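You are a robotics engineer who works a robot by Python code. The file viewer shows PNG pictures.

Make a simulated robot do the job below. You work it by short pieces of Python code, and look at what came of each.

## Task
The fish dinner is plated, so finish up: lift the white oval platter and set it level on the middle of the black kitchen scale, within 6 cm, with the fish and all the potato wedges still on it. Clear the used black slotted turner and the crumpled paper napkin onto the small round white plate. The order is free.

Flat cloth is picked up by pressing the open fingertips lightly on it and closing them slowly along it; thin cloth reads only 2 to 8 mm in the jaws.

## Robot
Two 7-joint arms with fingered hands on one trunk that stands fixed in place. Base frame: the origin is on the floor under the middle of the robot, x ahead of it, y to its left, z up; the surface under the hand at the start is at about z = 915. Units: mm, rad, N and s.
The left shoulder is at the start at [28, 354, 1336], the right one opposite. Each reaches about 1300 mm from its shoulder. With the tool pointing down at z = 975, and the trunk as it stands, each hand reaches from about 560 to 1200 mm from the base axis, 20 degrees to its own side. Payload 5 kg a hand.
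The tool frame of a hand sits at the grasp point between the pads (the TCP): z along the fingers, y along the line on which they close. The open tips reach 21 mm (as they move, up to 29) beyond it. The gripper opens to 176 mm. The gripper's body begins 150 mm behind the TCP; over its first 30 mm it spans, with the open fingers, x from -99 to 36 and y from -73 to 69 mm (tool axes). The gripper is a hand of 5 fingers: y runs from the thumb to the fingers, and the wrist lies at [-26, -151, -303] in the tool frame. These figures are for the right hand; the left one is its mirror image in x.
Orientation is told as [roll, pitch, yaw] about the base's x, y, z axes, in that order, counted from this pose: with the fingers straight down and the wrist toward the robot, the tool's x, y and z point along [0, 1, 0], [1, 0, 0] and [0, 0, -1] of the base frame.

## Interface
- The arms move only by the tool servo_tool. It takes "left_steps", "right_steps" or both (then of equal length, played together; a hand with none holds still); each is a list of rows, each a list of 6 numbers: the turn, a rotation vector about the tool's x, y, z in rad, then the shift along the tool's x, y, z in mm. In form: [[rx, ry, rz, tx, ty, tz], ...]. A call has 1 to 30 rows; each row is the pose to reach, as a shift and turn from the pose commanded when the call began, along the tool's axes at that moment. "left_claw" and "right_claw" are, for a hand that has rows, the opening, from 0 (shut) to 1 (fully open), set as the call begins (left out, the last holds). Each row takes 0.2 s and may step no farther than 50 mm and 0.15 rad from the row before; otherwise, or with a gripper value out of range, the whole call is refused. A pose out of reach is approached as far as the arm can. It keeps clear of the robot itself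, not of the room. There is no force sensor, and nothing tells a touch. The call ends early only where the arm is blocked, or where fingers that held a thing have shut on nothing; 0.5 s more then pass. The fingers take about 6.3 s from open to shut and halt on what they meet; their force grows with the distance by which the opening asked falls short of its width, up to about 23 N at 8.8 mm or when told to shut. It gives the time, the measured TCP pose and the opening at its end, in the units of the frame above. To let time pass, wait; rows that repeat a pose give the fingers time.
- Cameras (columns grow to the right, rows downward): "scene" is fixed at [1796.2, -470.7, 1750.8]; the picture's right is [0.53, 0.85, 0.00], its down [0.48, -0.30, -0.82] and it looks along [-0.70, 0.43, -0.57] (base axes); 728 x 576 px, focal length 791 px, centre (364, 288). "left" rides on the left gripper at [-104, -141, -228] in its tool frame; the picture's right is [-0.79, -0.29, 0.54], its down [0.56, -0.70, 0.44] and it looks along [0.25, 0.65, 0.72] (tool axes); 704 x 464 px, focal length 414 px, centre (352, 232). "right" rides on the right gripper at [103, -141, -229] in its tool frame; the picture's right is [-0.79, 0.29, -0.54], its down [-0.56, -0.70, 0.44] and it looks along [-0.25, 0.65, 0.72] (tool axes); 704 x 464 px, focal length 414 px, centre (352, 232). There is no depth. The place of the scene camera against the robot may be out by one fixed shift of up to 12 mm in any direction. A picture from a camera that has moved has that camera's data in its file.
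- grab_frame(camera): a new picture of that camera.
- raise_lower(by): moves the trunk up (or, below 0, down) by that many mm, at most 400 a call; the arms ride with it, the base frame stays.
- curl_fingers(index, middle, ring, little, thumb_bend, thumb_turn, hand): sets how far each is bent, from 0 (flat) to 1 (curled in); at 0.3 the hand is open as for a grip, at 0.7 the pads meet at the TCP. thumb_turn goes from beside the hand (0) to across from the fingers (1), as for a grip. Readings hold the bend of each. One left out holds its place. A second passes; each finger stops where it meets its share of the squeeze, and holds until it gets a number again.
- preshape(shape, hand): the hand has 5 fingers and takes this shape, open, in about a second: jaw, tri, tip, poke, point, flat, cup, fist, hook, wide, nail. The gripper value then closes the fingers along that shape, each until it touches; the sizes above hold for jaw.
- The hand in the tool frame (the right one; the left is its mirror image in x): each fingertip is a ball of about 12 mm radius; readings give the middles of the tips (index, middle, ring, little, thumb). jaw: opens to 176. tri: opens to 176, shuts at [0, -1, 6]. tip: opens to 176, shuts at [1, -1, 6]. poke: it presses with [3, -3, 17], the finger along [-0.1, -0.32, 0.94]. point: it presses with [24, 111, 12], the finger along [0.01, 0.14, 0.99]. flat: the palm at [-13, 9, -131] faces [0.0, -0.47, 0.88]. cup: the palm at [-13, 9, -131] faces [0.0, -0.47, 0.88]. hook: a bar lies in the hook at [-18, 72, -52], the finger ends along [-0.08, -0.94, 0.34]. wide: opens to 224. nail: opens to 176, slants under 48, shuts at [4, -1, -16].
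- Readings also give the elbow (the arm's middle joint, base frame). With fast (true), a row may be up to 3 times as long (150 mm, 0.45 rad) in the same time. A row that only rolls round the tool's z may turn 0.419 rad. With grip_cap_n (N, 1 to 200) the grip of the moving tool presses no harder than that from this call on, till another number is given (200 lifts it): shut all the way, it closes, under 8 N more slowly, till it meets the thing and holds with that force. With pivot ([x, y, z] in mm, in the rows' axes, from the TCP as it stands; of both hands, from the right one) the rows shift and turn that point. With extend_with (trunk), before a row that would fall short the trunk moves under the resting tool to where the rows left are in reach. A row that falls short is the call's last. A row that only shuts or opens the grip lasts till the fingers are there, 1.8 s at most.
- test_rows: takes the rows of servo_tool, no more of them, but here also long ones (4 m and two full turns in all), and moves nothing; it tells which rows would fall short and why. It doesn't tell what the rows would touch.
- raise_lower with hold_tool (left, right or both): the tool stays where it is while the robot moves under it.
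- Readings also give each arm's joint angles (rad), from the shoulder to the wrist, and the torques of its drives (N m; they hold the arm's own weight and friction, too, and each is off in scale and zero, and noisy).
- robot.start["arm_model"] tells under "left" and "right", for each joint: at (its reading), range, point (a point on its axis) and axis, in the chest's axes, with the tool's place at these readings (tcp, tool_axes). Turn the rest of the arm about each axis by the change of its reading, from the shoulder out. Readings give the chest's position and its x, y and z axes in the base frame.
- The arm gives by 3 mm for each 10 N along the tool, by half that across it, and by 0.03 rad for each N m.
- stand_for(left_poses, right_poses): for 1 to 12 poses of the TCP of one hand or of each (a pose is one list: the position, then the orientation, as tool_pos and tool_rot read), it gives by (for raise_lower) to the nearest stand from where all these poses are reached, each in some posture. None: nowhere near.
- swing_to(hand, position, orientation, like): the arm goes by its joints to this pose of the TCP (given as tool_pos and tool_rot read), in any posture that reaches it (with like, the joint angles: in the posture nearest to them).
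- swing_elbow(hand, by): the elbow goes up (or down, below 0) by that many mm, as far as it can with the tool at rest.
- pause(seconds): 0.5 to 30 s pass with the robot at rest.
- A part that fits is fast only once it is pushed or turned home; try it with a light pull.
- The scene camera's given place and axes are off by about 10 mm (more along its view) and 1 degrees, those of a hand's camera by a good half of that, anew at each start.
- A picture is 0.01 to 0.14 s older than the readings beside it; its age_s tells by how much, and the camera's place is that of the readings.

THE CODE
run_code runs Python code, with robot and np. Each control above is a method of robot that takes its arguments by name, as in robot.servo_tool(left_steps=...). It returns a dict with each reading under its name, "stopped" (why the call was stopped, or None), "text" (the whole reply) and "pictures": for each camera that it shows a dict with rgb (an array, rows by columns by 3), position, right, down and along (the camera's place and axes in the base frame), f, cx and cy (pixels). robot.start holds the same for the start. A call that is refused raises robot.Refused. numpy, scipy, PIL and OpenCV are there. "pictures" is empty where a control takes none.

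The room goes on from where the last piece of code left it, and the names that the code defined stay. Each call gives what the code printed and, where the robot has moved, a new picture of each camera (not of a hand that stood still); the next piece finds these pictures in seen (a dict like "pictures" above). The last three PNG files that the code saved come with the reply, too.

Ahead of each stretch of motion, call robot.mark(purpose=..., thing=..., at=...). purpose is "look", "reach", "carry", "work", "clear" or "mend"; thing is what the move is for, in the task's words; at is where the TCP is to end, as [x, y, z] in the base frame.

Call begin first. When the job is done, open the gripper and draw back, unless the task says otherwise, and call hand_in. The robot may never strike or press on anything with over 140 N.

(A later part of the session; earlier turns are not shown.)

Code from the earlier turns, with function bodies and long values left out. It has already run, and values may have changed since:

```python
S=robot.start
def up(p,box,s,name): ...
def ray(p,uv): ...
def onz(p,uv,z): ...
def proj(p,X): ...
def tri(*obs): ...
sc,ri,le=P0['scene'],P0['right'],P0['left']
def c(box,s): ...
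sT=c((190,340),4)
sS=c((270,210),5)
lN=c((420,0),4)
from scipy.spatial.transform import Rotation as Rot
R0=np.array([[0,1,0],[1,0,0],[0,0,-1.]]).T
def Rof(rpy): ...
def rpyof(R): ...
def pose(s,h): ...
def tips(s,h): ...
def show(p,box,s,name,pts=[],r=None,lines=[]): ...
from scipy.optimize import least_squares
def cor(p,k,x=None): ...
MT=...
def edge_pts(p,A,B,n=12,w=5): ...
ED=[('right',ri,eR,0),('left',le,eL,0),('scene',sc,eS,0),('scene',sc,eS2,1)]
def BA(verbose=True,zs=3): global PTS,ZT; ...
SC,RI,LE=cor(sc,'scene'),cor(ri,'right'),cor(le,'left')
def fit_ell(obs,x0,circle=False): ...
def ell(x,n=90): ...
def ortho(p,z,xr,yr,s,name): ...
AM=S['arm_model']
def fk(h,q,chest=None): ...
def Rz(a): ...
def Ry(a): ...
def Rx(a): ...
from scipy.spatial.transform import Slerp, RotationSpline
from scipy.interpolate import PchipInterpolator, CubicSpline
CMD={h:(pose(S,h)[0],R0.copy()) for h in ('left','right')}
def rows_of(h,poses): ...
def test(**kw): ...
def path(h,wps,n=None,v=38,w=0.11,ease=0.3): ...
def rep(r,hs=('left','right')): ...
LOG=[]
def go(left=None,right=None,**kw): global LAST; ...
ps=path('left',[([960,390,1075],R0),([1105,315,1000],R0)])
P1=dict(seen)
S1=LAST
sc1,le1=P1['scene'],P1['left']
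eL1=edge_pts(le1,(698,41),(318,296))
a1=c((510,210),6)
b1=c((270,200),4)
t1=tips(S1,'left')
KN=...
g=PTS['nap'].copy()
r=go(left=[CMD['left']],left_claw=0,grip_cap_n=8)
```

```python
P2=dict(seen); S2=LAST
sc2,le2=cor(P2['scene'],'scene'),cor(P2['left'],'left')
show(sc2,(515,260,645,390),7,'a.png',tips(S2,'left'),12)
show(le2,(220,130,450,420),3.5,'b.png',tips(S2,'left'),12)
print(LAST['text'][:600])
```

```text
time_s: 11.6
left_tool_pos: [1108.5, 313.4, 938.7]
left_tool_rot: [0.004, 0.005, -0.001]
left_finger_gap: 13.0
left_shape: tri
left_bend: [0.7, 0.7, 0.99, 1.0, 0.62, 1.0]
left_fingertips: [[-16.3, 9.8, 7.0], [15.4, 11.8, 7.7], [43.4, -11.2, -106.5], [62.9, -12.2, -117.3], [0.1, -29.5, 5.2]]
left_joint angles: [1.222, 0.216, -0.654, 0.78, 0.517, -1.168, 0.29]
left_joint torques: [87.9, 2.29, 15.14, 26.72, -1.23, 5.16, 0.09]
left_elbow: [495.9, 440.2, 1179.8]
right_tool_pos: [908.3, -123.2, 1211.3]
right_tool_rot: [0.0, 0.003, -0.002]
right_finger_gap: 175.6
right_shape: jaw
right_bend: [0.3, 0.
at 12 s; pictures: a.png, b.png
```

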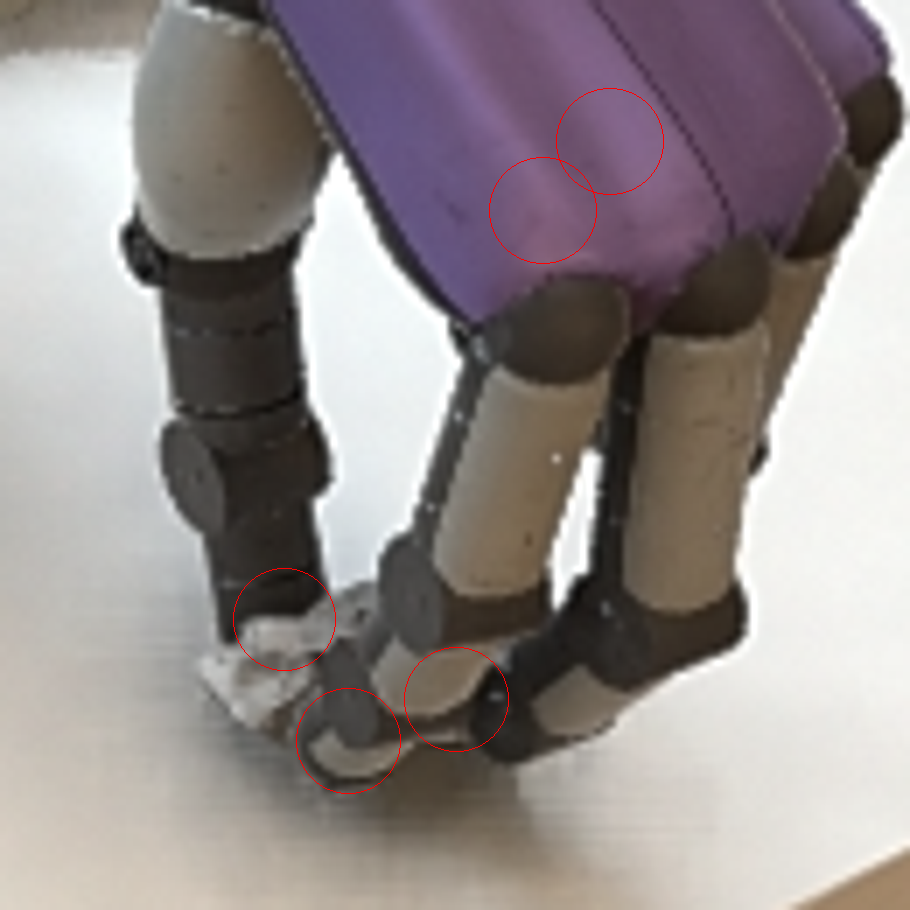

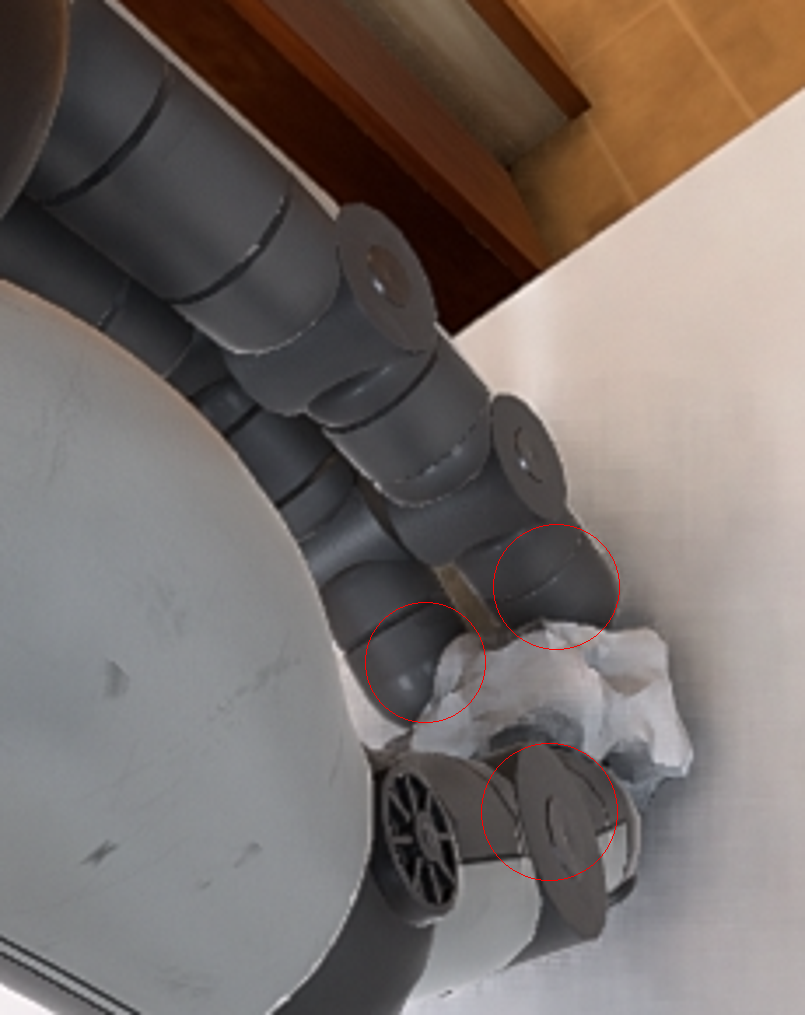

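```python
a2=c((515,260),7); b2=c((220,130),3.5); p_,R_=pose(S2,'left')
for nm,u,v in [('iPIP',(410,592),(386,277)),('iDIP',(350,692),(528,457)),('tIP',(195,478),(561,840)),('tMCP',(143,250),(422,840))]:
    X,e=tri((sc2,a2(*u)),(le2,b2(*v))); print(nm,R_.T@(X-p_),e)
def on_tool_x(p,uv,x,p_,R_):
    o,d=ray(p,uv); o=R_.T@(o-p_); d=R_.T@d; return o+d*(x-o[0])/d[0]
for x in (-8,-3,2): print('mPIP',on_tool_x(sc2,a2(612,635),x,p_,R_),'mDIP',on_tool_x(sc2,a2(500,715),x,p_,R_))
Rn=Rz(45)@R0; pn=np.array([848,222,949.])+6*Rn[:,1]
robot.mark(purpose='carry',thing='crumpled paper napkin',at=pn.tolist())
r=go(left=path('left',[([1098,310,985],Rz(2)@R0),([985,270,1012],Rz(23)@R0),(pn+[12,4,42],Rz(43)@R0),(pn,Rn)]))
```

```text
iPIP [-33.1  34.9 -61.5] [0.1, 0.1]
iDIP [-29.7  19.2 -20.2] [0.4, 0.4]
tIP [-14.4 -50.1 -29.5] [0.3, 0.3]
tMCP [-23.1 -67.5 -87.6] [0.7, 0.7]
mPIP [ -8.   69.8 -62.1] mDIP [ -8.   44.1 -21.4]
mPIP [ -3.   65.9 -57.1] mDIP [ -3.   40.  -16.2]
mPIP [  2.   61.9 -52.2] mDIP [  2.   35.9 -11. ]
t 14.9 stopped None
left [852.  227.3 949.7] err [-0.2  1.1  0.7] [ 0.   0.  -0.3] gap 1.3 [0.7, 0.71, 1.0, 1.0, 0.65, 1.0]
 tips [[-15.1, 5.2, 7.8], [15.7, 5.8, 6.7], [44.4, -8.3, -114.1], [65.8, -9.3, -123.3], [-0.1, -26.8, 6.7]]
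 base [[866.3, 220.2, 941.9], [845.1, 242.5, 943.0], [814.9, 252.9, 1063.8], [799.2, 267.4, 1073.1], [833.0, 208.4, 943.0]]
 q [1.025, 0.309, -0.895, 1.618, 0.257, -2.019, 1.449] tq [63.96, -1.44, 20.19, 16.15, -3.29, 0.5, -0.17] elbow [443.9, 479.4, 1088.0]
at 15 s; pictures: scene, left
```

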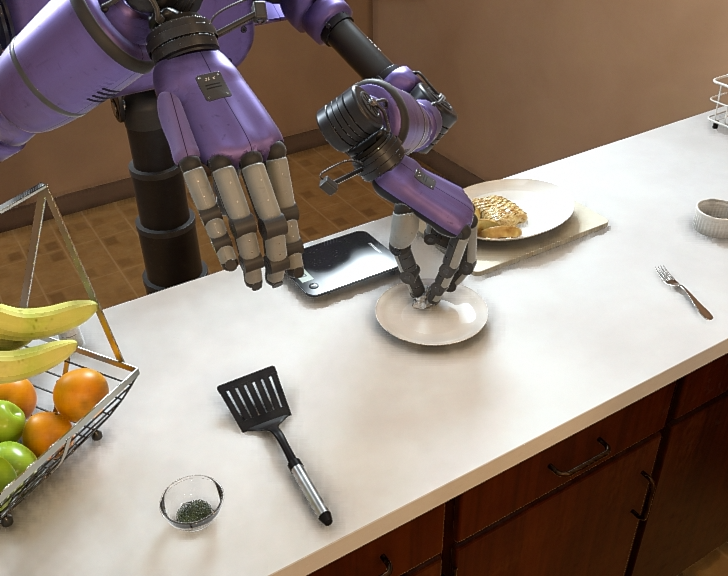

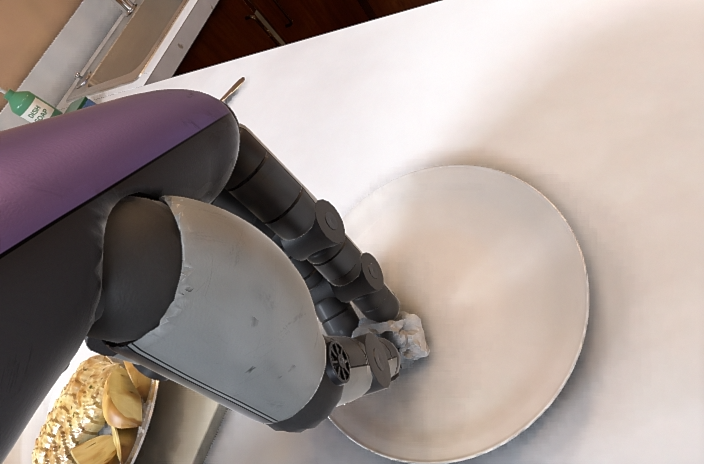

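```python
P3=dict(seen); S3=LAST
robot.mark(purpose='clear',thing='crumpled paper napkin',at=(pn+[0,0,-3]).tolist())
r=go(left=[(pn+[0,0,-3],Rn)]*9,left_claw=0.33)
```

```text
t 17.0 stopped None
left [849.5 227.4 945.4] err [-2.7  1.2 -0.6] [ 0.1  0.1 -0.3] gap 61.1 [0.57, 0.57, 0.95, 0.96, 0.56, 1.0]
 tips [[-14.6, 40.3, 7.1], [14.8, 42.2, 6.6], [43.9, -12.4, -98.0], [62.9, -15.3, -108.0], [-0.1, -43.8, 5.0]]
 base [[888.4, 245.4, 938.3], [869.0, 267.6, 938.8], [810.0, 249.6, 1043.5], [794.6, 261.1, 1053.6], [818.5, 196.5, 940.4]]
 q [1.018, 0.309, -0.897, 1.616, 0.253, -2.014, 1.45] tq [68.56, -0.89, 21.92, 19.12, -4.68, 1.13, 0.07] elbow [443.9, 476.3, 1084.8]
at 17 s; pictures: scene, left
```

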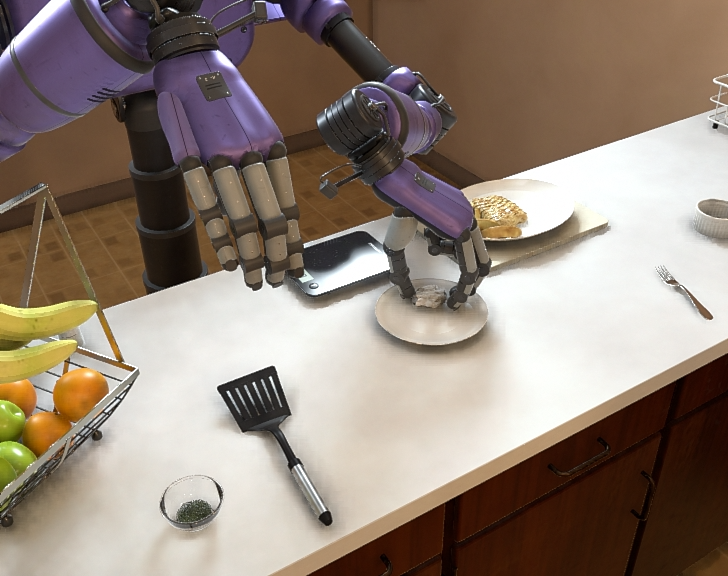

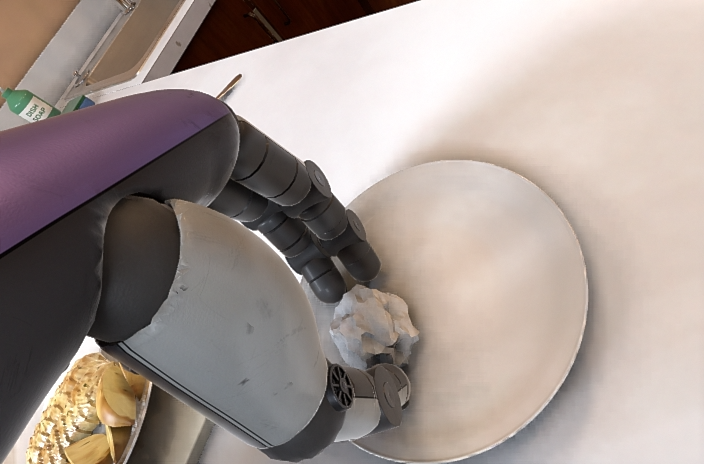

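```python
P4=dict(seen); S4=LAST
def chest_of(dz=0):
    T=Ry(np.degrees(0.0125)); return T@(np.array(S['chest position'])+[0,0,dz]),T@np.array(S['chest axes']).T
for s in (S,S1,S2,S3): 
    P,R,pts=fk('left',s['left_joint angles'],chest_of()); print(P-s['left_tool_pos'],pts[3]-s['left_elbow'])
def ik(h,p,R,q0,dz=0,ez=None):
    rg=np.array(AM[h]['range']); ch=chest_of(dz)
    def f(q):
        P,Rr,pts=fk(h,q,ch); r=list(P-p)+list(300*Rot.from_matrix(Rr@R.T).as_rotvec())
        if ez is not None: r.append(0.05*(pts[3][2]-ez))
        else: r+=list(2*((q-rg.mean(1))/(np.diff(rg)[:,0]/2))**3)
        return r
    res=least_squares(f,np.clip(q0,rg[:,0]+1e-3,rg[:,1]-1e-3),bounds=rg.T,max_nfev=100); q=res.x
    return q,np.linalg.norm(res.fun[:6]),np.minimum(q-rg[:,0],rg[:,1]-q).min(),fk(h,q,ch)[2]
for dz in (0,150,280):
    for nm,h,p,R in [('L0','left',[786,632,952],Rz(35)@R0@Rx(35)),('L1','left',[743,249,962],Rz(35)@R0@Rx(35)),('L1up','left',[743,249,1010],Rz(35)@R0@Rx(35)),('R0','right',[610,425,952],Rz(35)@R0@Rx(-45)),('R1','right',[567,42,962],Rz(35)@R0@Rx(-45))]:
        q,e,m,pts=ik(h,np.array(p,float),R,np.array(LAST[h+'_joint angles']),dz); print(dz,nm,q.round(2).tolist(),round(e,1),round(m,2),pts[3],pts[5])
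```

```text
[-1.9  1.2  1.1] [13.5  2.2 -3.5]
[-3.3  0.5  3.7] [16.3  0.1 -6.7]
[-2.3 -0.1  4.3] [14.9  0.  -5.2]
[-2.2  1.5  5.3] [16.2  0.2 -2.2]
0 L0 [1.47, 0.97, -1.43, 1.19, 1.46, -1.53, 0.83] 0.0 0.47 [ 354.3  746.4 1295.2] [ 812.   682.3 1286.4]
0 L1 [1.64, 0.67, -1.69, 1.58, 1.56, -1.46, 1.52] 0.0 0.54 [ 457.8  637.7 1343.7] [ 769.1  299.2 1296.4]
0 L1up [1.73, 0.67, -1.71, 1.59, 1.62, -1.49, 1.52] 0.0 0.51 [ 455.9  637.8 1376.4] [ 769.1  299.2 1344.4]
0 R0 [0.75, -0.17, -1.45, 1.63, -0.56, -1.08, 1.2] 0.0 0.23 [ 364.1 -233.8  969.7] [ 362.5  219.6 1059.3]
0 R1 [0.25, 0.49, -0.97, 2.38, -0.37, -0.84, 0.76] 0.0 0.14 [ 158.  -559.5  894.4] [ 319.4 -163.4 1069.3]
150 L0 [1.16, 0.9, -1.2, 1.1, 1.29, -1.43, 0.78] 0.0 0.58 [ 356.   724.1 1349.1] [ 812.   682.3 1286.4]
150 L1 [1.28, 0.64, -1.45, 1.51, 1.27, -1.47, 1.48] 0.0 0.54 [ 445.8  625.2 1350.6] [ 769.1  299.2 1296.4]
150 L1up [1.47, 0.66, -1.64, 1.55, 1.42, -1.41, 1.52] 0.0 0.6 [ 458.3  632.6 1421.8] [ 769.1  299.2 1344.4]
150 R0 [0.56, -0.16, -1.44, 1.4, -0.84, -0.87, 1.38] 0.0 0.24 [ 292.2 -237.2 1065.7] [ 362.5  219.6 1059.3]
150 R1 [0.11, 0.5, -1.0, 2.12, -0.72, -0.56, 1.05] 0.0 0.39 [  97.2 -567.3 1036.5] [ 319.5 -163.4 1069.3]
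280 L0 [1.01, 0.78, -1.13, 0.91, 1.22, -1.29, 0.7] 0.0 0.72 [ 367.9  683.4 1414.3] [ 812.1  682.3 1286.4]
280 L1 [1.14, 0.58, -1.48, 1.37, 1.18, -1.32, 1.43] 0.0 0.69 [ 439.6  598.7 1420.7] [ 769.1  299.2 1296.4]
280 L1up [1.24, 0.61, -1.54, 1.43, 1.25, -1.34, 1.47] 0.0 0.67 [ 447.9  611.7 1457.8] [ 769.1  299.2 1344.4]
280 R0 [0.47, -0.21, -1.44, 1.09, -1.17, -0.73, 1.7] 0.0 0.19 [ 251.6 -212.3 1180.9] [ 362.5  219.6 1059.4]
280 R1 [-0.01, 0.42, -0.92, 1.84, -1.2, -0.34, 1.45] 0.0 0.67 [  46.7 -528.3 1147.1] [ 319.5 -163.4 1069.4]
at 17 s; pictures: none, as the robot has not moved
```

```python
Rt=Rz(-88)@R0@Ry(17); pt=np.array([1033,-163.5,942.5])
RL=Rz(35)@R0@Rx(35)
robot.mark(purpose='reach',thing='black slotted turner',at=pt.tolist())
pl=path('left',[(pn+[0,4,60],Rn),([850,420,1075],Rz(38)@R0@Rx(10)),([812,655,1035],RL)],n=22)
pr=path('right',[([995,-150,1100],Rz(-70)@R0@Ry(14)),(pt+[-8,0,62],Rt)],n=22)
print(test(left=pl,right=pr))
for ps in (pl,pr): print(max(np.linalg.norm(ps[i+1][0]-ps[i][0]) for i in range(21)),max(Rot.from_matrix(ps[i+1][1]@ps[i][1].T).magnitude() for i in range(21)))
assert 'short' not in test(left=pl,right=pr)
robot.preshape(shape='tri',hand='right')
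r=go(left=pl,right=pr,left_claw=0.42,right_claw=0.27,grip_cap_n=200)
```

```text
every row is in reach
left fingertips at the last pose, as now bent (base frame): [[843.0, 660.0, 1006.0], [827.0, 685.0, 1006.0], [823.0, 717.0, 1122.0], [815.0, 735.0, 1133.0], [779.0, 633.0, 1057.0]]
right fingertips at the last pose, as now bent (base frame): [[1040.0, -264.0, 1004.0], [1012.0, -265.0, 994.0], [982.0, -267.0, 992.0], [947.0, -265.0, 1015.0], [1022.0, -63.0, 1002.0]]
33.394307905498465 0.0629090427255886
24.403750293982043 0.10176422462125086
t 23.6 stopped None
left [ 810.3  656.1 1036. ] err [-1.7  1.1  1. ] [ 0.1  0.2 -0.1] gap 73.7 [0.53, 0.53, 0.95, 0.96, 0.54, 1.0]
 tips [[-15.5, 49.1, 6.7], [15.3, 49.6, 7.1], [43.9, -12.4, -98.0], [62.9, -15.3, -108.0], [0.5, -50.6, 5.3]]
 base [[848.9, 664.3, 1002.3], [831.4, 689.6, 1001.7], [823.2, 718.3, 1123.5], [815.1, 735.8, 1133.4], [773.6, 631.0, 1060.7]]
 q [1.34, 0.86, -0.937, 1.063, 1.173, -1.815, 0.698] tq [68.71, 13.21, 23.91, 13.56, -0.46, 0.76, 0.13] elbow [367.6, 712.5, 1265.5]
right [1024.6 -165.  1005.8] err [-0.4 -1.5  1.3] [-0.3  0.   0.1] gap 47.3 [0.59, 0.59, 0.95, 0.96, 0.59, 1.0]
 tips [[14.8, 36.3, 6.6], [-16.0, 35.7, 6.4], [-43.3, -11.9, -96.7], [-63.7, -14.0, -107.5], [0.4, -37.1, 4.6]]
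 base [[1042.0, -200.7, 1004.0], [1012.5, -201.2, 995.2], [954.6, -155.3, 1085.6], [931.8, -154.0, 1090.0], [1025.0, -127.9, 1001.3]]
 q [1.489, -0.035, -1.37, 0.723, 0.649, -1.819, 2.272] tq [71.24, -9.28, 8.96, -1.87, -4.9, -1.04, -0.02] elbow [521.4, -300.7, 1285.3]
at 24 s; pictures: scene, right, left
```

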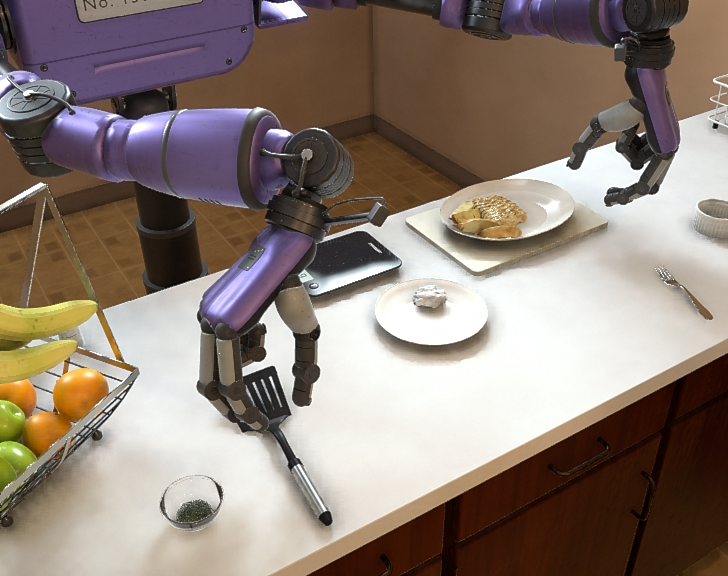

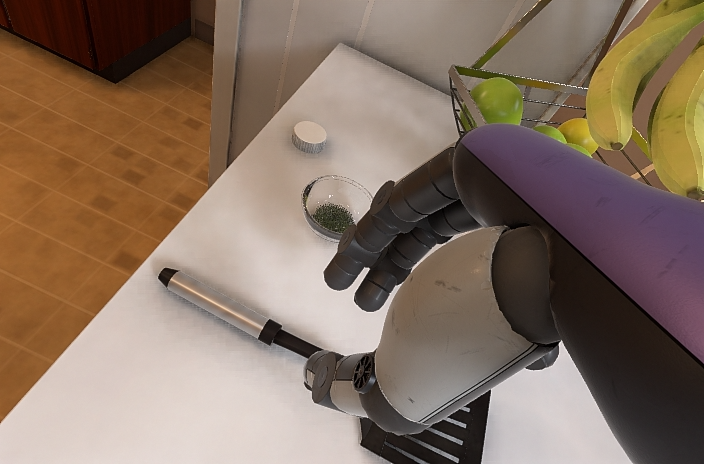

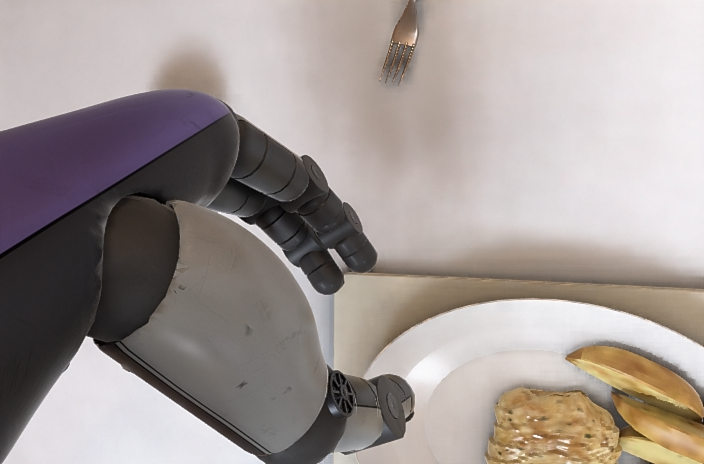

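```python
P5=dict(seen); S5=LAST
sc5,ri5,le5=P5['scene'],P5['right'],P5['left']
show(cor(ri5,'right'),(140,230,500,464),3.5,'a.png',list(tips(S5,'right')[[0,1,4]]),12,lines=[[[1000,-161,936],[1020,-162.4,937],[1050,-164.5,935],PTS['collar'],PTS['tend']],[PTS['bb+'],PTS['bb-'],PTS['bt-'],PTS['bt+'],PTS['bb+']],[PTS['s-'],PTS['s+']]])
show(cor(sc5,'scene'),(190,340,370,550),5,'b.png',tips(S5,'right')[[0,1,4]],12)
show(cor(sc5,'scene'),(550,70,700,220),7,'c.png',tips(S5,'left')[[0,1,4]],12)
eR5=edge_pts(ri5,(5,416),(200,198)); print(np.array([onz(cor(ri5,'right'),u,ZT) for u in eR5])[::3])
print('napkin',onz(cor(sc5,'scene'),(429.5,296.5),937))
```

```text
[[1201.5  -39.9  915.9]
 [1201.7  -84.6  915.9]
 [1201.7 -140.   915.9]
 [1202.2 -210.7  915.9]]
napkin [847.5 223.7 937. ]
at 24 s; pictures: a.png, b.png, c.png
```

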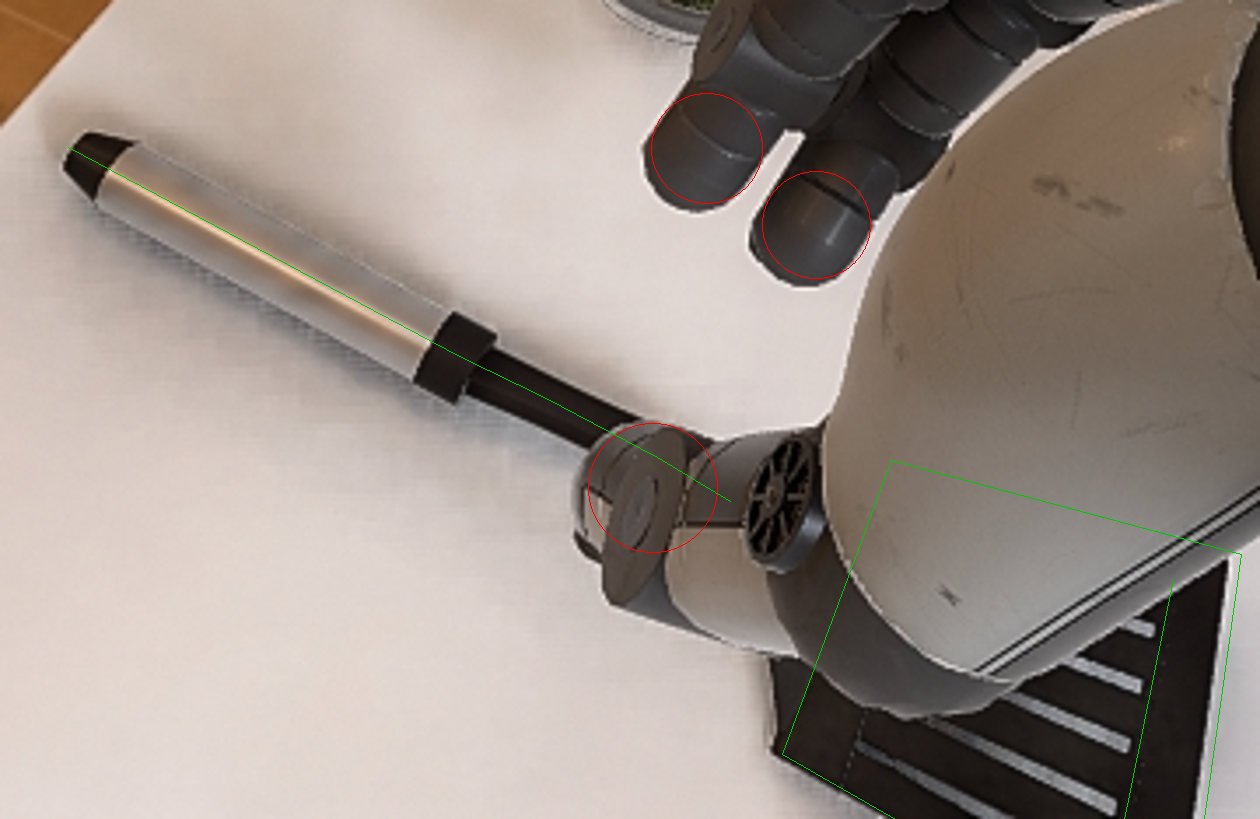

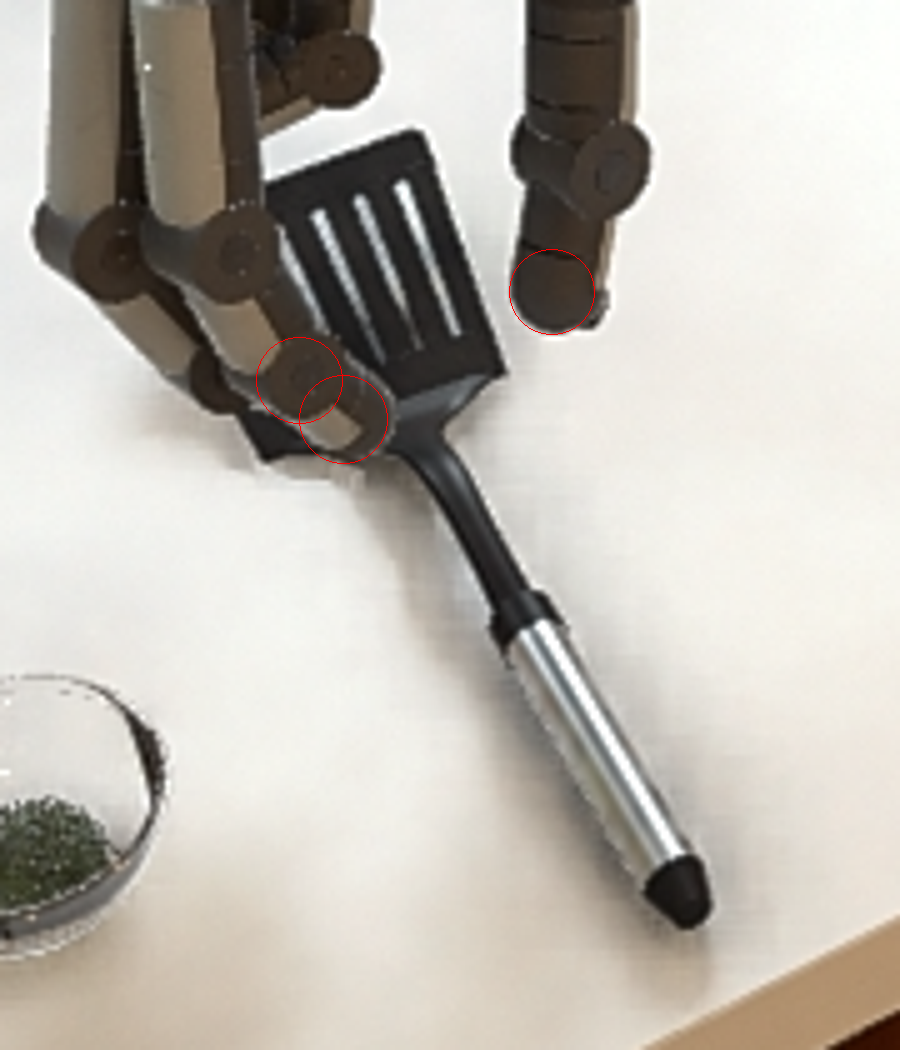

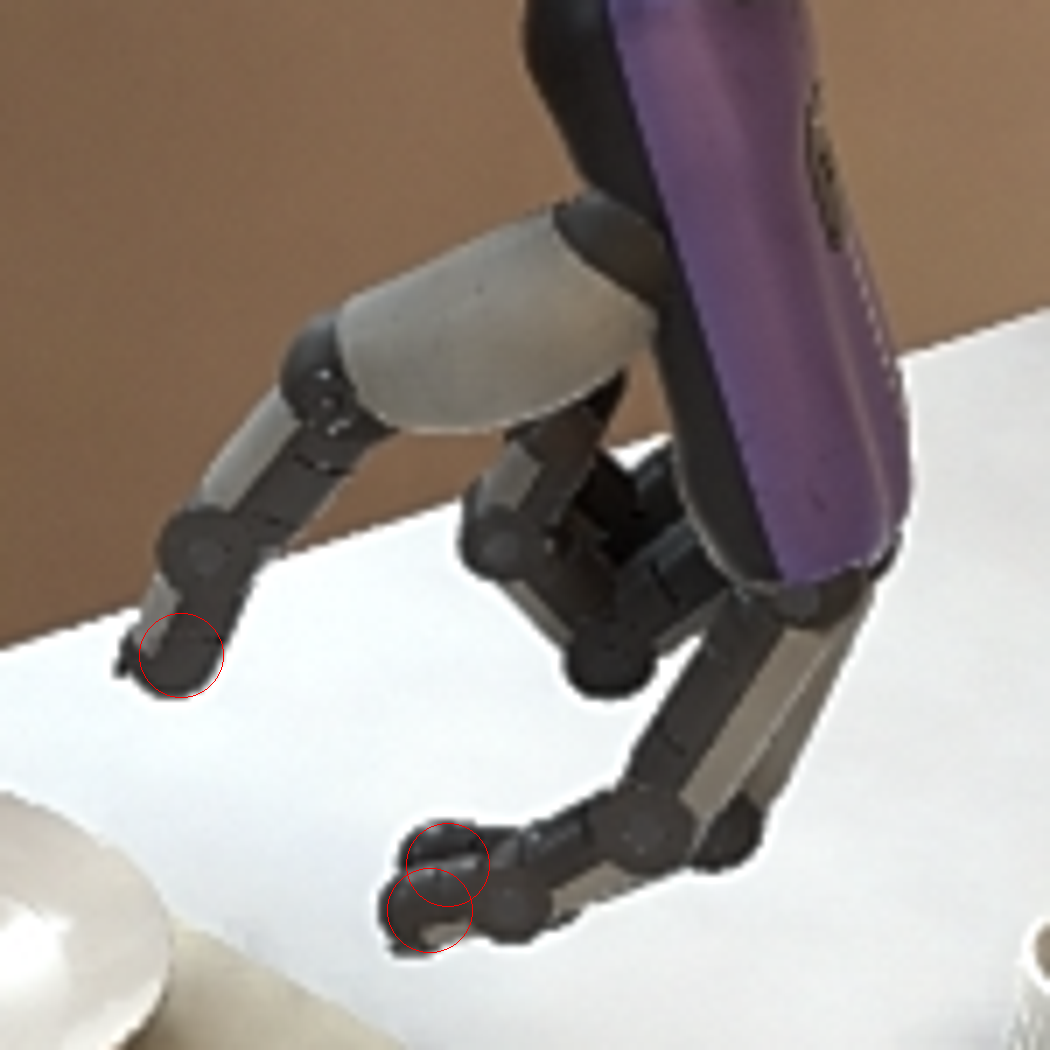

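```python
pt=np.array([1034,-162.5,941.5])
r=go(right=path('right',[(pt,Rt)],n=5),right_claw=0.2)
r=go(right=[CMD['right']],right_claw=0,grip_cap_n=200)
```

```text
t 25.3 stopped None
right [1034.2 -176.4  952.8] err [  0.2 -13.9  11.3] [ 0.8  0.3 -1.6] gap 39.6 [0.62, 0.62, 0.95, 0.96, 0.6, 1.0]
 tips [[15.5, 29.9, 6.7], [-16.6, 30.1, 6.3], [-43.8, -12.1, -96.6], [-63.7, -14.0, -107.5], [1.1, -34.8, 5.2]]
 base [[1051.2, -206.2, 950.4], [1020.3, -206.4, 941.6], [964.5, -165.9, 1032.9], [942.3, -164.2, 1037.7], [1036.5, -141.5, 948.6]]
 q [1.463, -0.068, -1.431, 0.597, 0.698, -1.714, 2.288] tq [56.44, -0.45, 3.91, -4.45, -2.93, -1.7, -0.39] elbow [519.2, -286.1, 1270.9]
t 31.0 stopped None
right [1034.5 -166.3  950.1] err [ 0.5 -3.8  8.6] [-0.1 -0.  -0.8] gap 7.6 [0.71, 0.71, 0.98, 0.99, 0.65, 1.0]
 tips [[14.9, 3.2, 5.3], [-16.0, 8.7, 7.2], [-43.2, -11.4, -104.2], [-63.8, -13.4, -115.5], [3.0, -20.3, 2.5]]
 base [[1050.4, -169.2, 949.4], [1021.5, -175.3, 938.5], [962.5, -156.4, 1037.1], [939.4, -154.9, 1041.9], [1037.7, -145.9, 948.6]]
 q [1.459, -0.079, -1.442, 0.6, 0.689, -1.714, 2.29] tq [62.49, -5.7, 4.6, -4.05, -2.63, -1.68, -0.59] elbow [519.2, -277.1, 1268.1]
at 31 s; pictures: scene, right
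```

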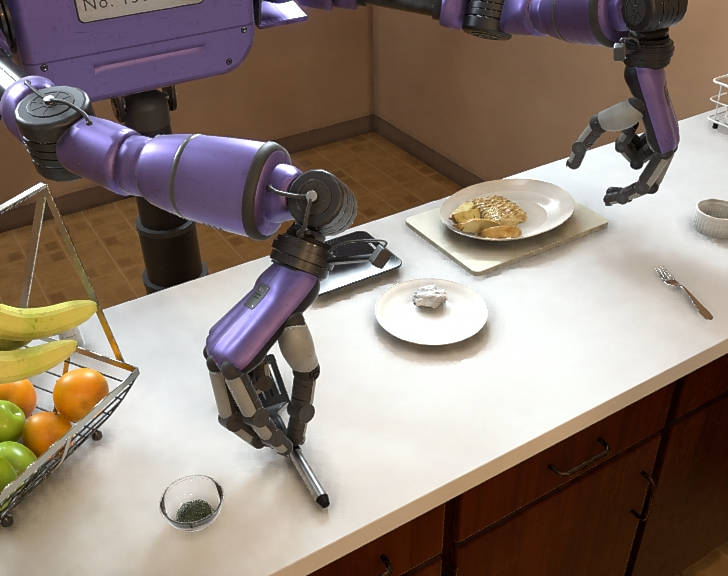

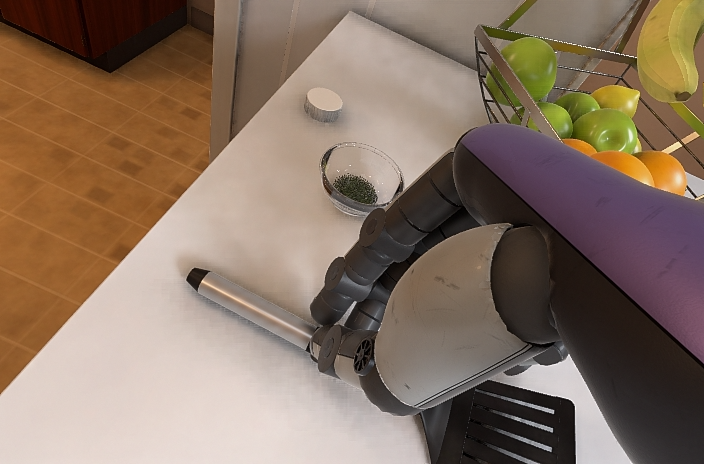

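```python
P6=dict(seen); S6=LAST
sc6,ri6=cor(P6['scene'],'scene'),cor(P6['right'],'right')
TL=[[[1000,-161,936],[1020,-162.4,937],[1050,-164.5,935],PTS['collar'],PTS['tend']],[PTS['bb+'],PTS['bb-'],PTS['bt-'],PTS['bt+'],PTS['bb+']],[PTS['s-'],PTS['s+']]]
show(ri6,(170,200,600,464),3,'a.png',list(tips(S6,'right')),12,lines=TL)
show(sc6,(190,310,370,540),5,'b.png',tips(S6,'right')[[0,1,4]],12,lines=TL)
print(LOG[-2]['text']); print(LAST['text'])
```

```text
time_s: 25.3
left_tool_pos: [806.8, 655.9, 1036.4]
left_tool_rot: [0.002, 0.612, 0.612]
left_finger_gap: 73.7
left_shape: tri
left_bend: [0.53, 0.53, 0.95, 0.96, 0.54, 1.0]
left_fingertips: [[-15.5, 49.1, 6.7], [15.3, 49.6, 7.1], [43.9, -12.4, -98.0], [62.9, -15.3, -108.0], [0.5, -50.6, 5.3]]
left_joint angles: [1.339, 0.862, -0.937, 1.066, 1.175, -1.817, 0.7]
left_joint torques: [68.95, 13.13, 24.43, 13.17, -0.72, 1.15, 0.02]
left_elbow: [370.8, 713.1, 1268.1]
right_tool_pos: [1034.2, -176.4, 952.8]
right_tool_rot: [0.291, 0.014, -1.564]
right_finger_gap: 39.6
right_shape: tri
right_bend: [0.62, 0.62, 0.95, 0.96, 0.6, 1.0]
right_fingertips: [[15.5, 29.9, 6.7], [-16.6, 30.1, 6.3], [-43.8, -12.1, -96.6], [-63.7, -14.0, -107.5], [1.1, -34.8, 5.2]]
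right_joint angles: [1.463, -0.068, -1.431, 0.597, 0.698, -1.714, 2.288]
right_joint torques: [56.44, -0.45, 3.91, -4.45, -2.93, -1.7, -0.39]
right_elbow: [519.2, -286.1, 1270.9]
right joints allow a turn about the tool's z of: [0.0, -2.094]
trunk travel left (down, up): [-494.0, 307.0]
chest position: [25.6, -0.2, 1334.8]
chest axes: [[0.999, 0.0, -0.0446], [0.0, 1.0, -0.0004], [0.0446, 0.0004, 0.999]]
time_s: 31.0
left_tool_pos: [808.4, 656.2, 1036.1]
left_tool_rot: [0.004, 0.612, 0.612]
left_finger_gap: 73.7
left_shape: tri
left_bend: [0.53, 0.53, 0.95, 0.96, 0.54, 1.0]
left_fingertips: [[-15.5, 49.1, 6.7], [15.3, 49.6, 7.1], [43.9, -12.4, -98.0], [62.9, -15.3, -108.0], [0.5, -50.6, 5.3]]
left_joint angles: [1.34, 0.862, -0.937, 1.066, 1.175, -1.817, 0.7]
left_joint torques: [69.63, 12.32, 24.55, 11.78, -0.45, 1.03, 0.13]
left_elbow: [370.8, 713.1, 1268.1]
right_tool_pos: [1034.5, -166.3, 950.1]
right_tool_rot: [0.297, -0.001, -1.549]
right_finger_gap: 7.6
right_shape: tri
right_bend: [0.71, 0.71, 0.98, 0.99, 0.65, 1.0]
right_fingertips: [[14.9, 3.2, 5.3], [-16.0, 8.7, 7.2], [-43.2, -11.4, -104.2], [-63.8, -13.4, -115.5], [3.0, -20.3, 2.5]]
right_joint angles: [1.459, -0.079, -1.442, 0.6, 0.689, -1.714, 2.29]
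right_joint torques: [62.49, -5.7, 4.6, -4.05, -2.63, -1.68, -0.59]
right_elbow: [519.2, -277.1, 1268.1]
right joints allow a turn about the tool's z of: [0.0, -2.094]
trunk travel left (down, up): [-494.0, 307.0]
chest position: [27.4, 0.2, 1334.5]
chest axes: [[0.999, 0.0, -0.0455], [0.0, 1.0, -0.0003], [0.0455, 0.0003, 0.999]]
at 31 s; pictures: a.png, b.png
```

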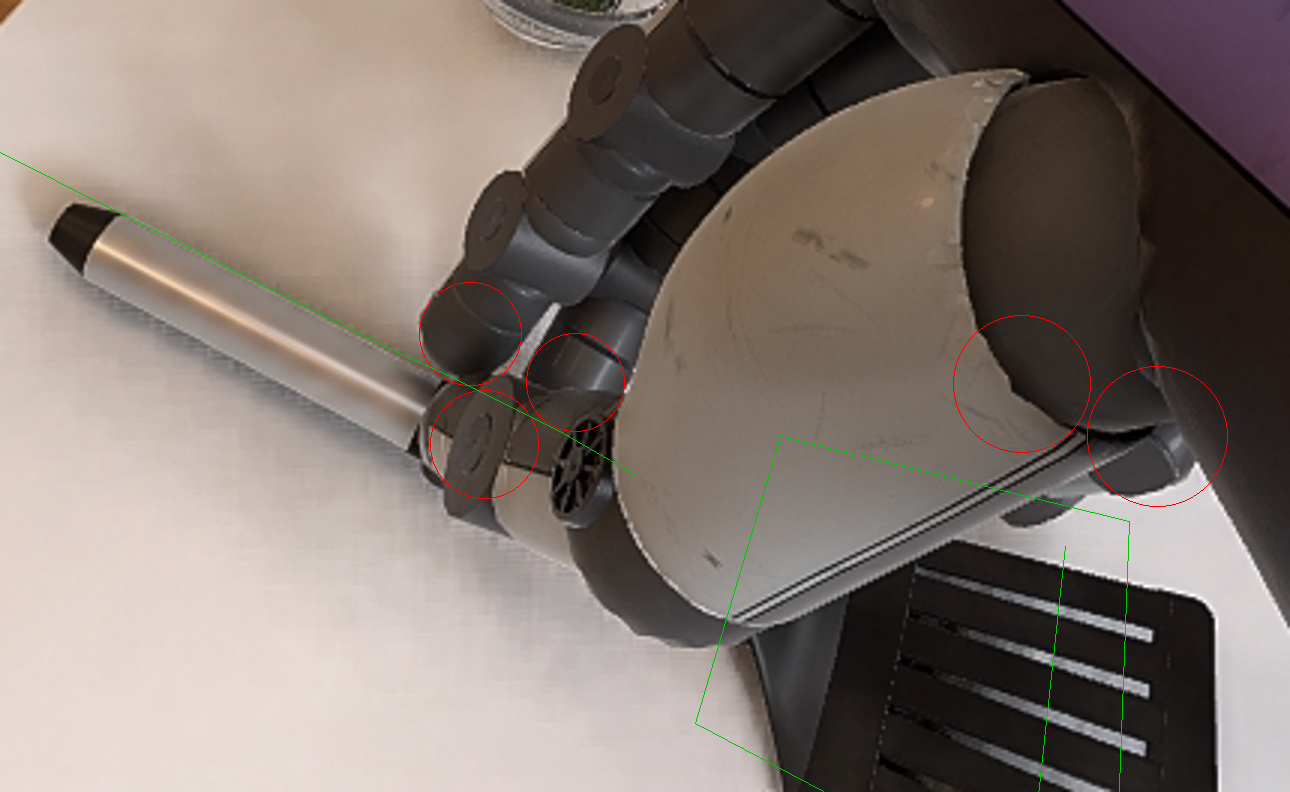

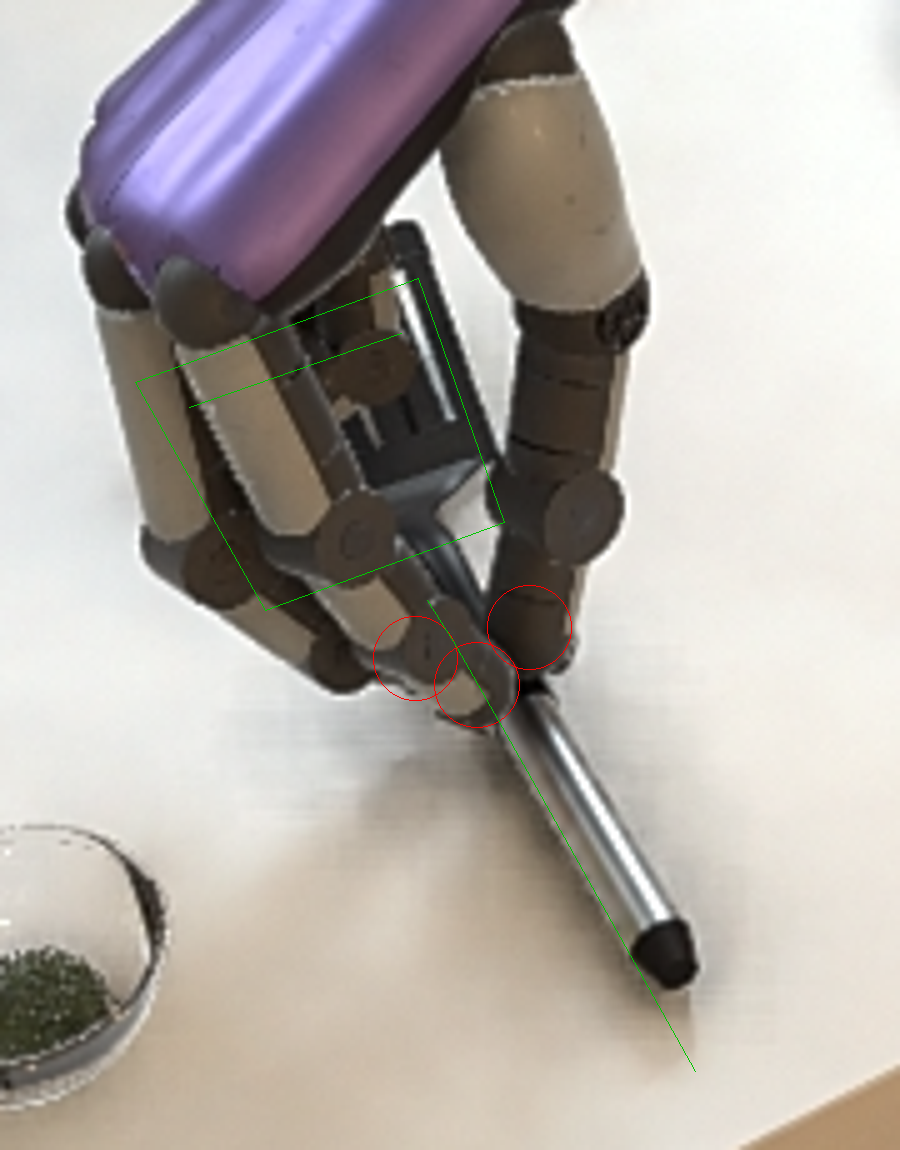

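```python
a6=c((170,200),3); b6=c((190,310),5); a5=c((140,230),3.5)
print('end',tri((ri6,a6(62,222)),(sc6,b6(673,978))))
print('metal end',tri((ri6,a6(104,245)),(sc6,b6(660,945))))
print('collar/handle',tri((ri6,a6(422,415)),(sc6,b6(524,716))))
print('bt+',onz(sc6,b6(417,222),949),'bb+',onz(sc6,b6(499,461),919.5),'s-',onz(ri6,a6(1148,635),943.6),'bt-',onz(ri6,a6(1213,600),949))
print('before: end',tri((cor(ri5,'right'),a5(74,150)),(cor(sc,'scene'),sT(554,733))),'collar/handle',tri((cor(ri5,'right'),a5(432,348)),(cor(sc,'scene'),sT(428,510))))
def jac(h,q):
    P,R,_=fk(h,q,chest_of()); J=[]
    for i in range(7):
        q2=np.array(q,float); q2[i]+=1e-4; P2_,R2,_=fk(h,q2,chest_of()); J.append(np.r_[(P2_-P)/1e-4/1000,Rot.from_matrix(R2@R.T).as_rotvec()/1e-4])
    return np.array(J)
for s in (LOG[-2],LOG[-1]):
    J=jac('right',s['right_joint angles']); dt=np.array(s['right_joint torques'])-S5['right_joint torques']
    F=np.linalg.lstsq(J[:,:3],-dt,rcond=None)[0]; print('F',F,J[:,:3]@F+dt)
print((J[:,:3]*1000).round(0))
for s in (S,S5,LOG[-2],LOG[-1]):
    P,R,pts=fk('right',s['right_joint angles'],chest_of()); print(P,P-s['right_tool_pos'])
show(cor(LOG[-2]['pictures']['scene'],'scene'),(190,310,370,540),5,'b.png',tips(LOG[-2],'right')[[0,1,4]],12,lines=TL)
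show(cor(LOG[-2]['pictures']['right'],'right'),(170,200,600,464),3,'a.png',tips(LOG[-2],'right')[[0,1,4]],12,lines=TL)
```

```text
end (array([1151.9, -164. ,  924.4]), [0.1, 0.1])
metal end (array([1140.3, -162.2,  925.1]), [0.5, 0.5])
collar/handle (array([1051.8, -155.6,  930.2]), [0.9, 0.9])
bt+ [855.4 -92.2 949. ] bb+ [ 941.3 -108.8  919.5] s- [ 869.2 -175.8  943.6] bt- [ 855.1 -189.3  949. ]
before: end (array([1180.3, -174.1,  924.8]), [0.1, 0.1]) collar/handle (array([1078.7, -165.9,  931.5]), [1.0, 1.0])
F [-1.9  6.7 15.9] [ 0.2  1.1 -1.8  2.5  0.9  0.2 -0.1]
F [1.  3.5 9. ] [ 0.5 -0.1 -2.6  0.4  1.1  0.3 -0.3]
[[  384.    -0.   988.]
 [  183. -1036.   -29.]
 [   -1.   225.   105.]
 [  -68.   539.    82.]
 [ -183.   214.  -189.]
 [  259.   217.    -7.]
 [   55.   -20.    33.]]
[ 906.  -122.3 1215.3] [-1.2  0.1  3.6]
[1022.  -163.8 1009.7] [-2.6  1.2  3.9]
[1034.5 -175.9  955.1] [0.3 0.5 2.3]
[1032.6 -167.4  952.3] [-1.9 -1.1  2.2]
Traceback (most recent call last):
  File "code21", line 19, in <module>
    show(cor(LOG[-2]['pictures']['scene'],'scene'),(190,310,370,540),5,'b.png',tips(LOG[-2],'right')[[0,1,4]],12,lines=TL)
             ~~~~~~~~~~~~~~~~~~~^^^^^^^^^
KeyError: 'scene'
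at 31 s; pictures: none, as the robot has not moved
```

```python
Rt2=Rz(-89)@R0@Ry(15); pt2=np.array([1007,-152.5,940.5])
robot.mark(purpose='mend',thing='black slotted turner',at=pt2.tolist())
ps=[(pt+[0,0,z],Rt) for z in (6,12,16,18)]
sv=CMD['right']; CMD['right']=ps[-1]; ps+=path('right',[(pt2+[6,-2,15],Rt2),(pt2,Rt2)],n=8); CMD['right']=sv
r=go(right=ps,right_claw=0.24)
```

```text
t 33.9 stopped None
right [1005.3 -153.8  941.1] err [-1.7 -1.3  0.6] [-0.2  0.3 -0.2] gap 42.2 [0.6, 0.6, 0.95, 0.96, 0.6, 1.0]
 tips [[14.3, 33.9, 6.8], [-16.6, 32.9, 7.0], [-42.8, -11.8, -97.0], [-63.6, -15.2, -109.3], [0.0, -35.1, 4.5]]
 base [[1021.3, -187.5, 938.3], [991.5, -186.9, 930.2], [939.1, -142.7, 1024.0], [915.8, -139.6, 1030.6], [1006.0, -118.7, 936.6]]
 q [1.44, -0.061, -1.417, 0.689, 0.686, -1.794, 2.321] tq [72.9, -10.07, 8.45, 0.1, -4.66, -1.49, -0.28] elbow [520.2, -286.4, 1259.1]
at 34 s; pictures: scene, right
```

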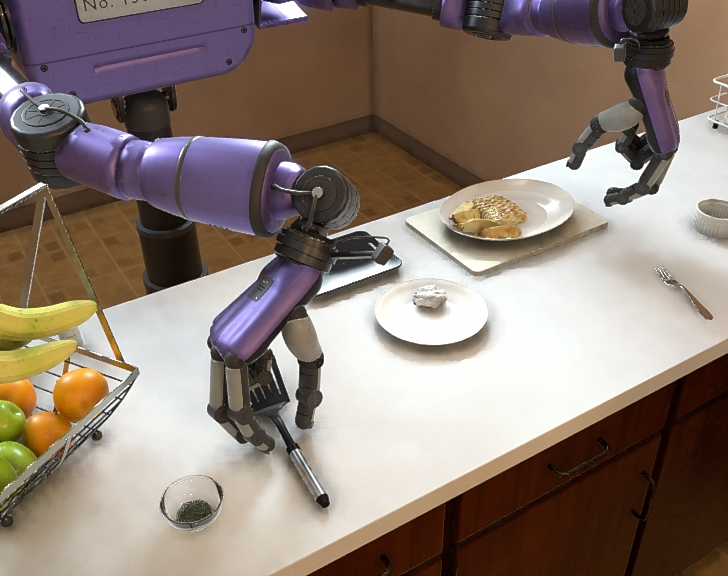

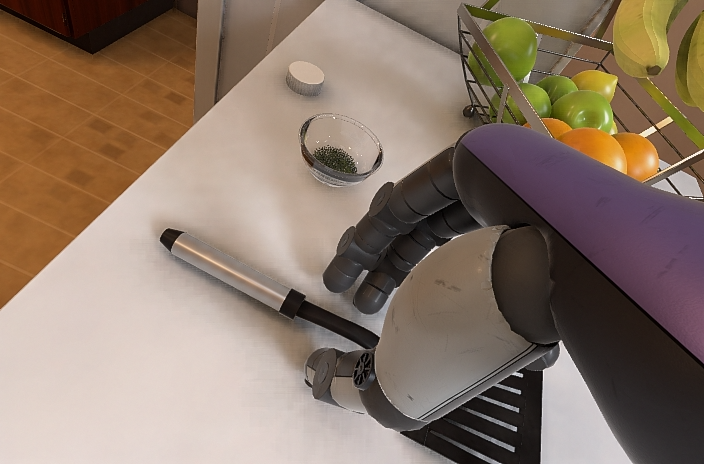

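```python
P7=dict(seen); S7=LAST
robot.mark(purpose='reach',thing='black slotted turner',at=pt2.tolist())
r=go(right=[CMD['right']],right_claw=0,grip_cap_n=200)
```

```text
t 36.2 stopped None
right [1004.7 -153.7  943.6] err [-2.3 -1.2  3.1] [-0.2 -0.1 -0.4] gap 4.5 [0.69, 0.7, 0.98, 1.0, 0.68, 1.0]
 tips [[15.6, 12.0, 6.9], [-15.8, 14.2, 5.7], [-42.5, -11.8, -105.3], [-62.6, -12.2, -117.1], [-0.1, -17.9, 4.3]]
 base [[1021.7, -165.5, 941.0], [991.1, -168.1, 934.0], [936.2, -142.2, 1034.2], [913.7, -142.0, 1040.3], [1005.5, -135.8, 939.4]]
 q [1.44, -0.061, -1.419, 0.689, 0.684, -1.794, 2.325] tq [68.33, -9.73, 10.39, 1.91, -4.3, -1.14, -0.37] elbow [520.2, -286.4, 1259.1]
at 36 s; pictures: scene, right
```

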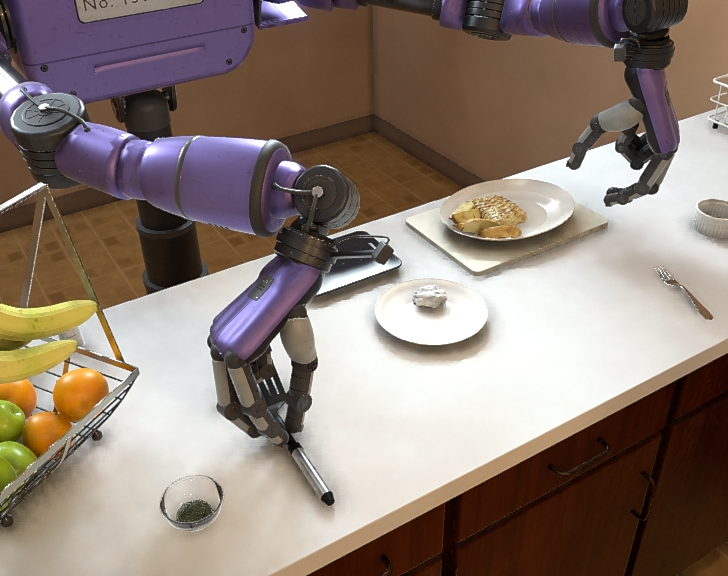

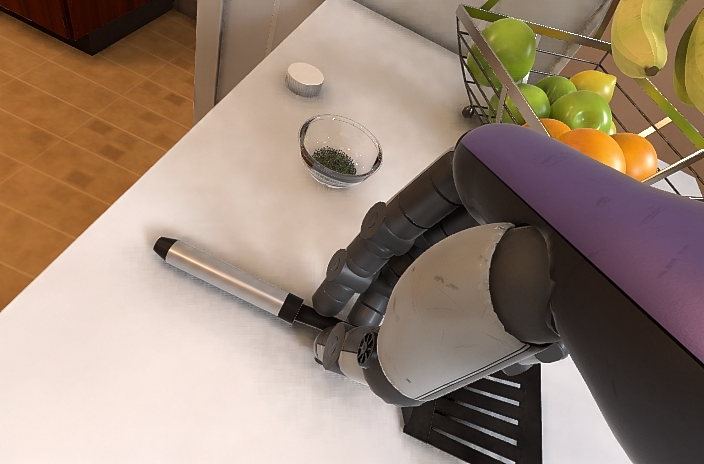

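```python
P8=dict(seen); S8=LAST
robot.mark(purpose='carry',thing='black slotted turner',at=[918,232,952])
r=go(right=path('right',[(pt2+[-2,0,25],Rt2),(pt2+[-12,12,65],Rt2)],n=8))
```

```text
t 39.0 stopped None
right [ 994.6 -141.8 1006.3] err [-0.4 -1.3  0.8] [-0.1  0.2 -0.2] gap 3.2 [0.71, 0.7, 1.0, 1.0, 0.69, 1.0]
 tips [[13.9, 4.8, 4.9], [-14.6, 13.2, 5.6], [-43.1, -7.6, -114.1], [-64.8, -8.6, -123.0], [3.3, -13.1, 3.7]]
 base [[1009.4, -146.4, 1005.1], [982.1, -155.2, 997.2], [923.7, -135.0, 1105.6], [900.4, -134.3, 1108.7], [998.6, -128.6, 1003.5]]
 q [1.531, -0.038, -1.482, 0.77, 0.81, -1.862, 2.351] tq [70.41, -5.54, 10.55, -3.81, -4.73, -1.14, -0.03] elbow [525.6, -297.9, 1305.0]
at 39 s; pictures: scene, right
```

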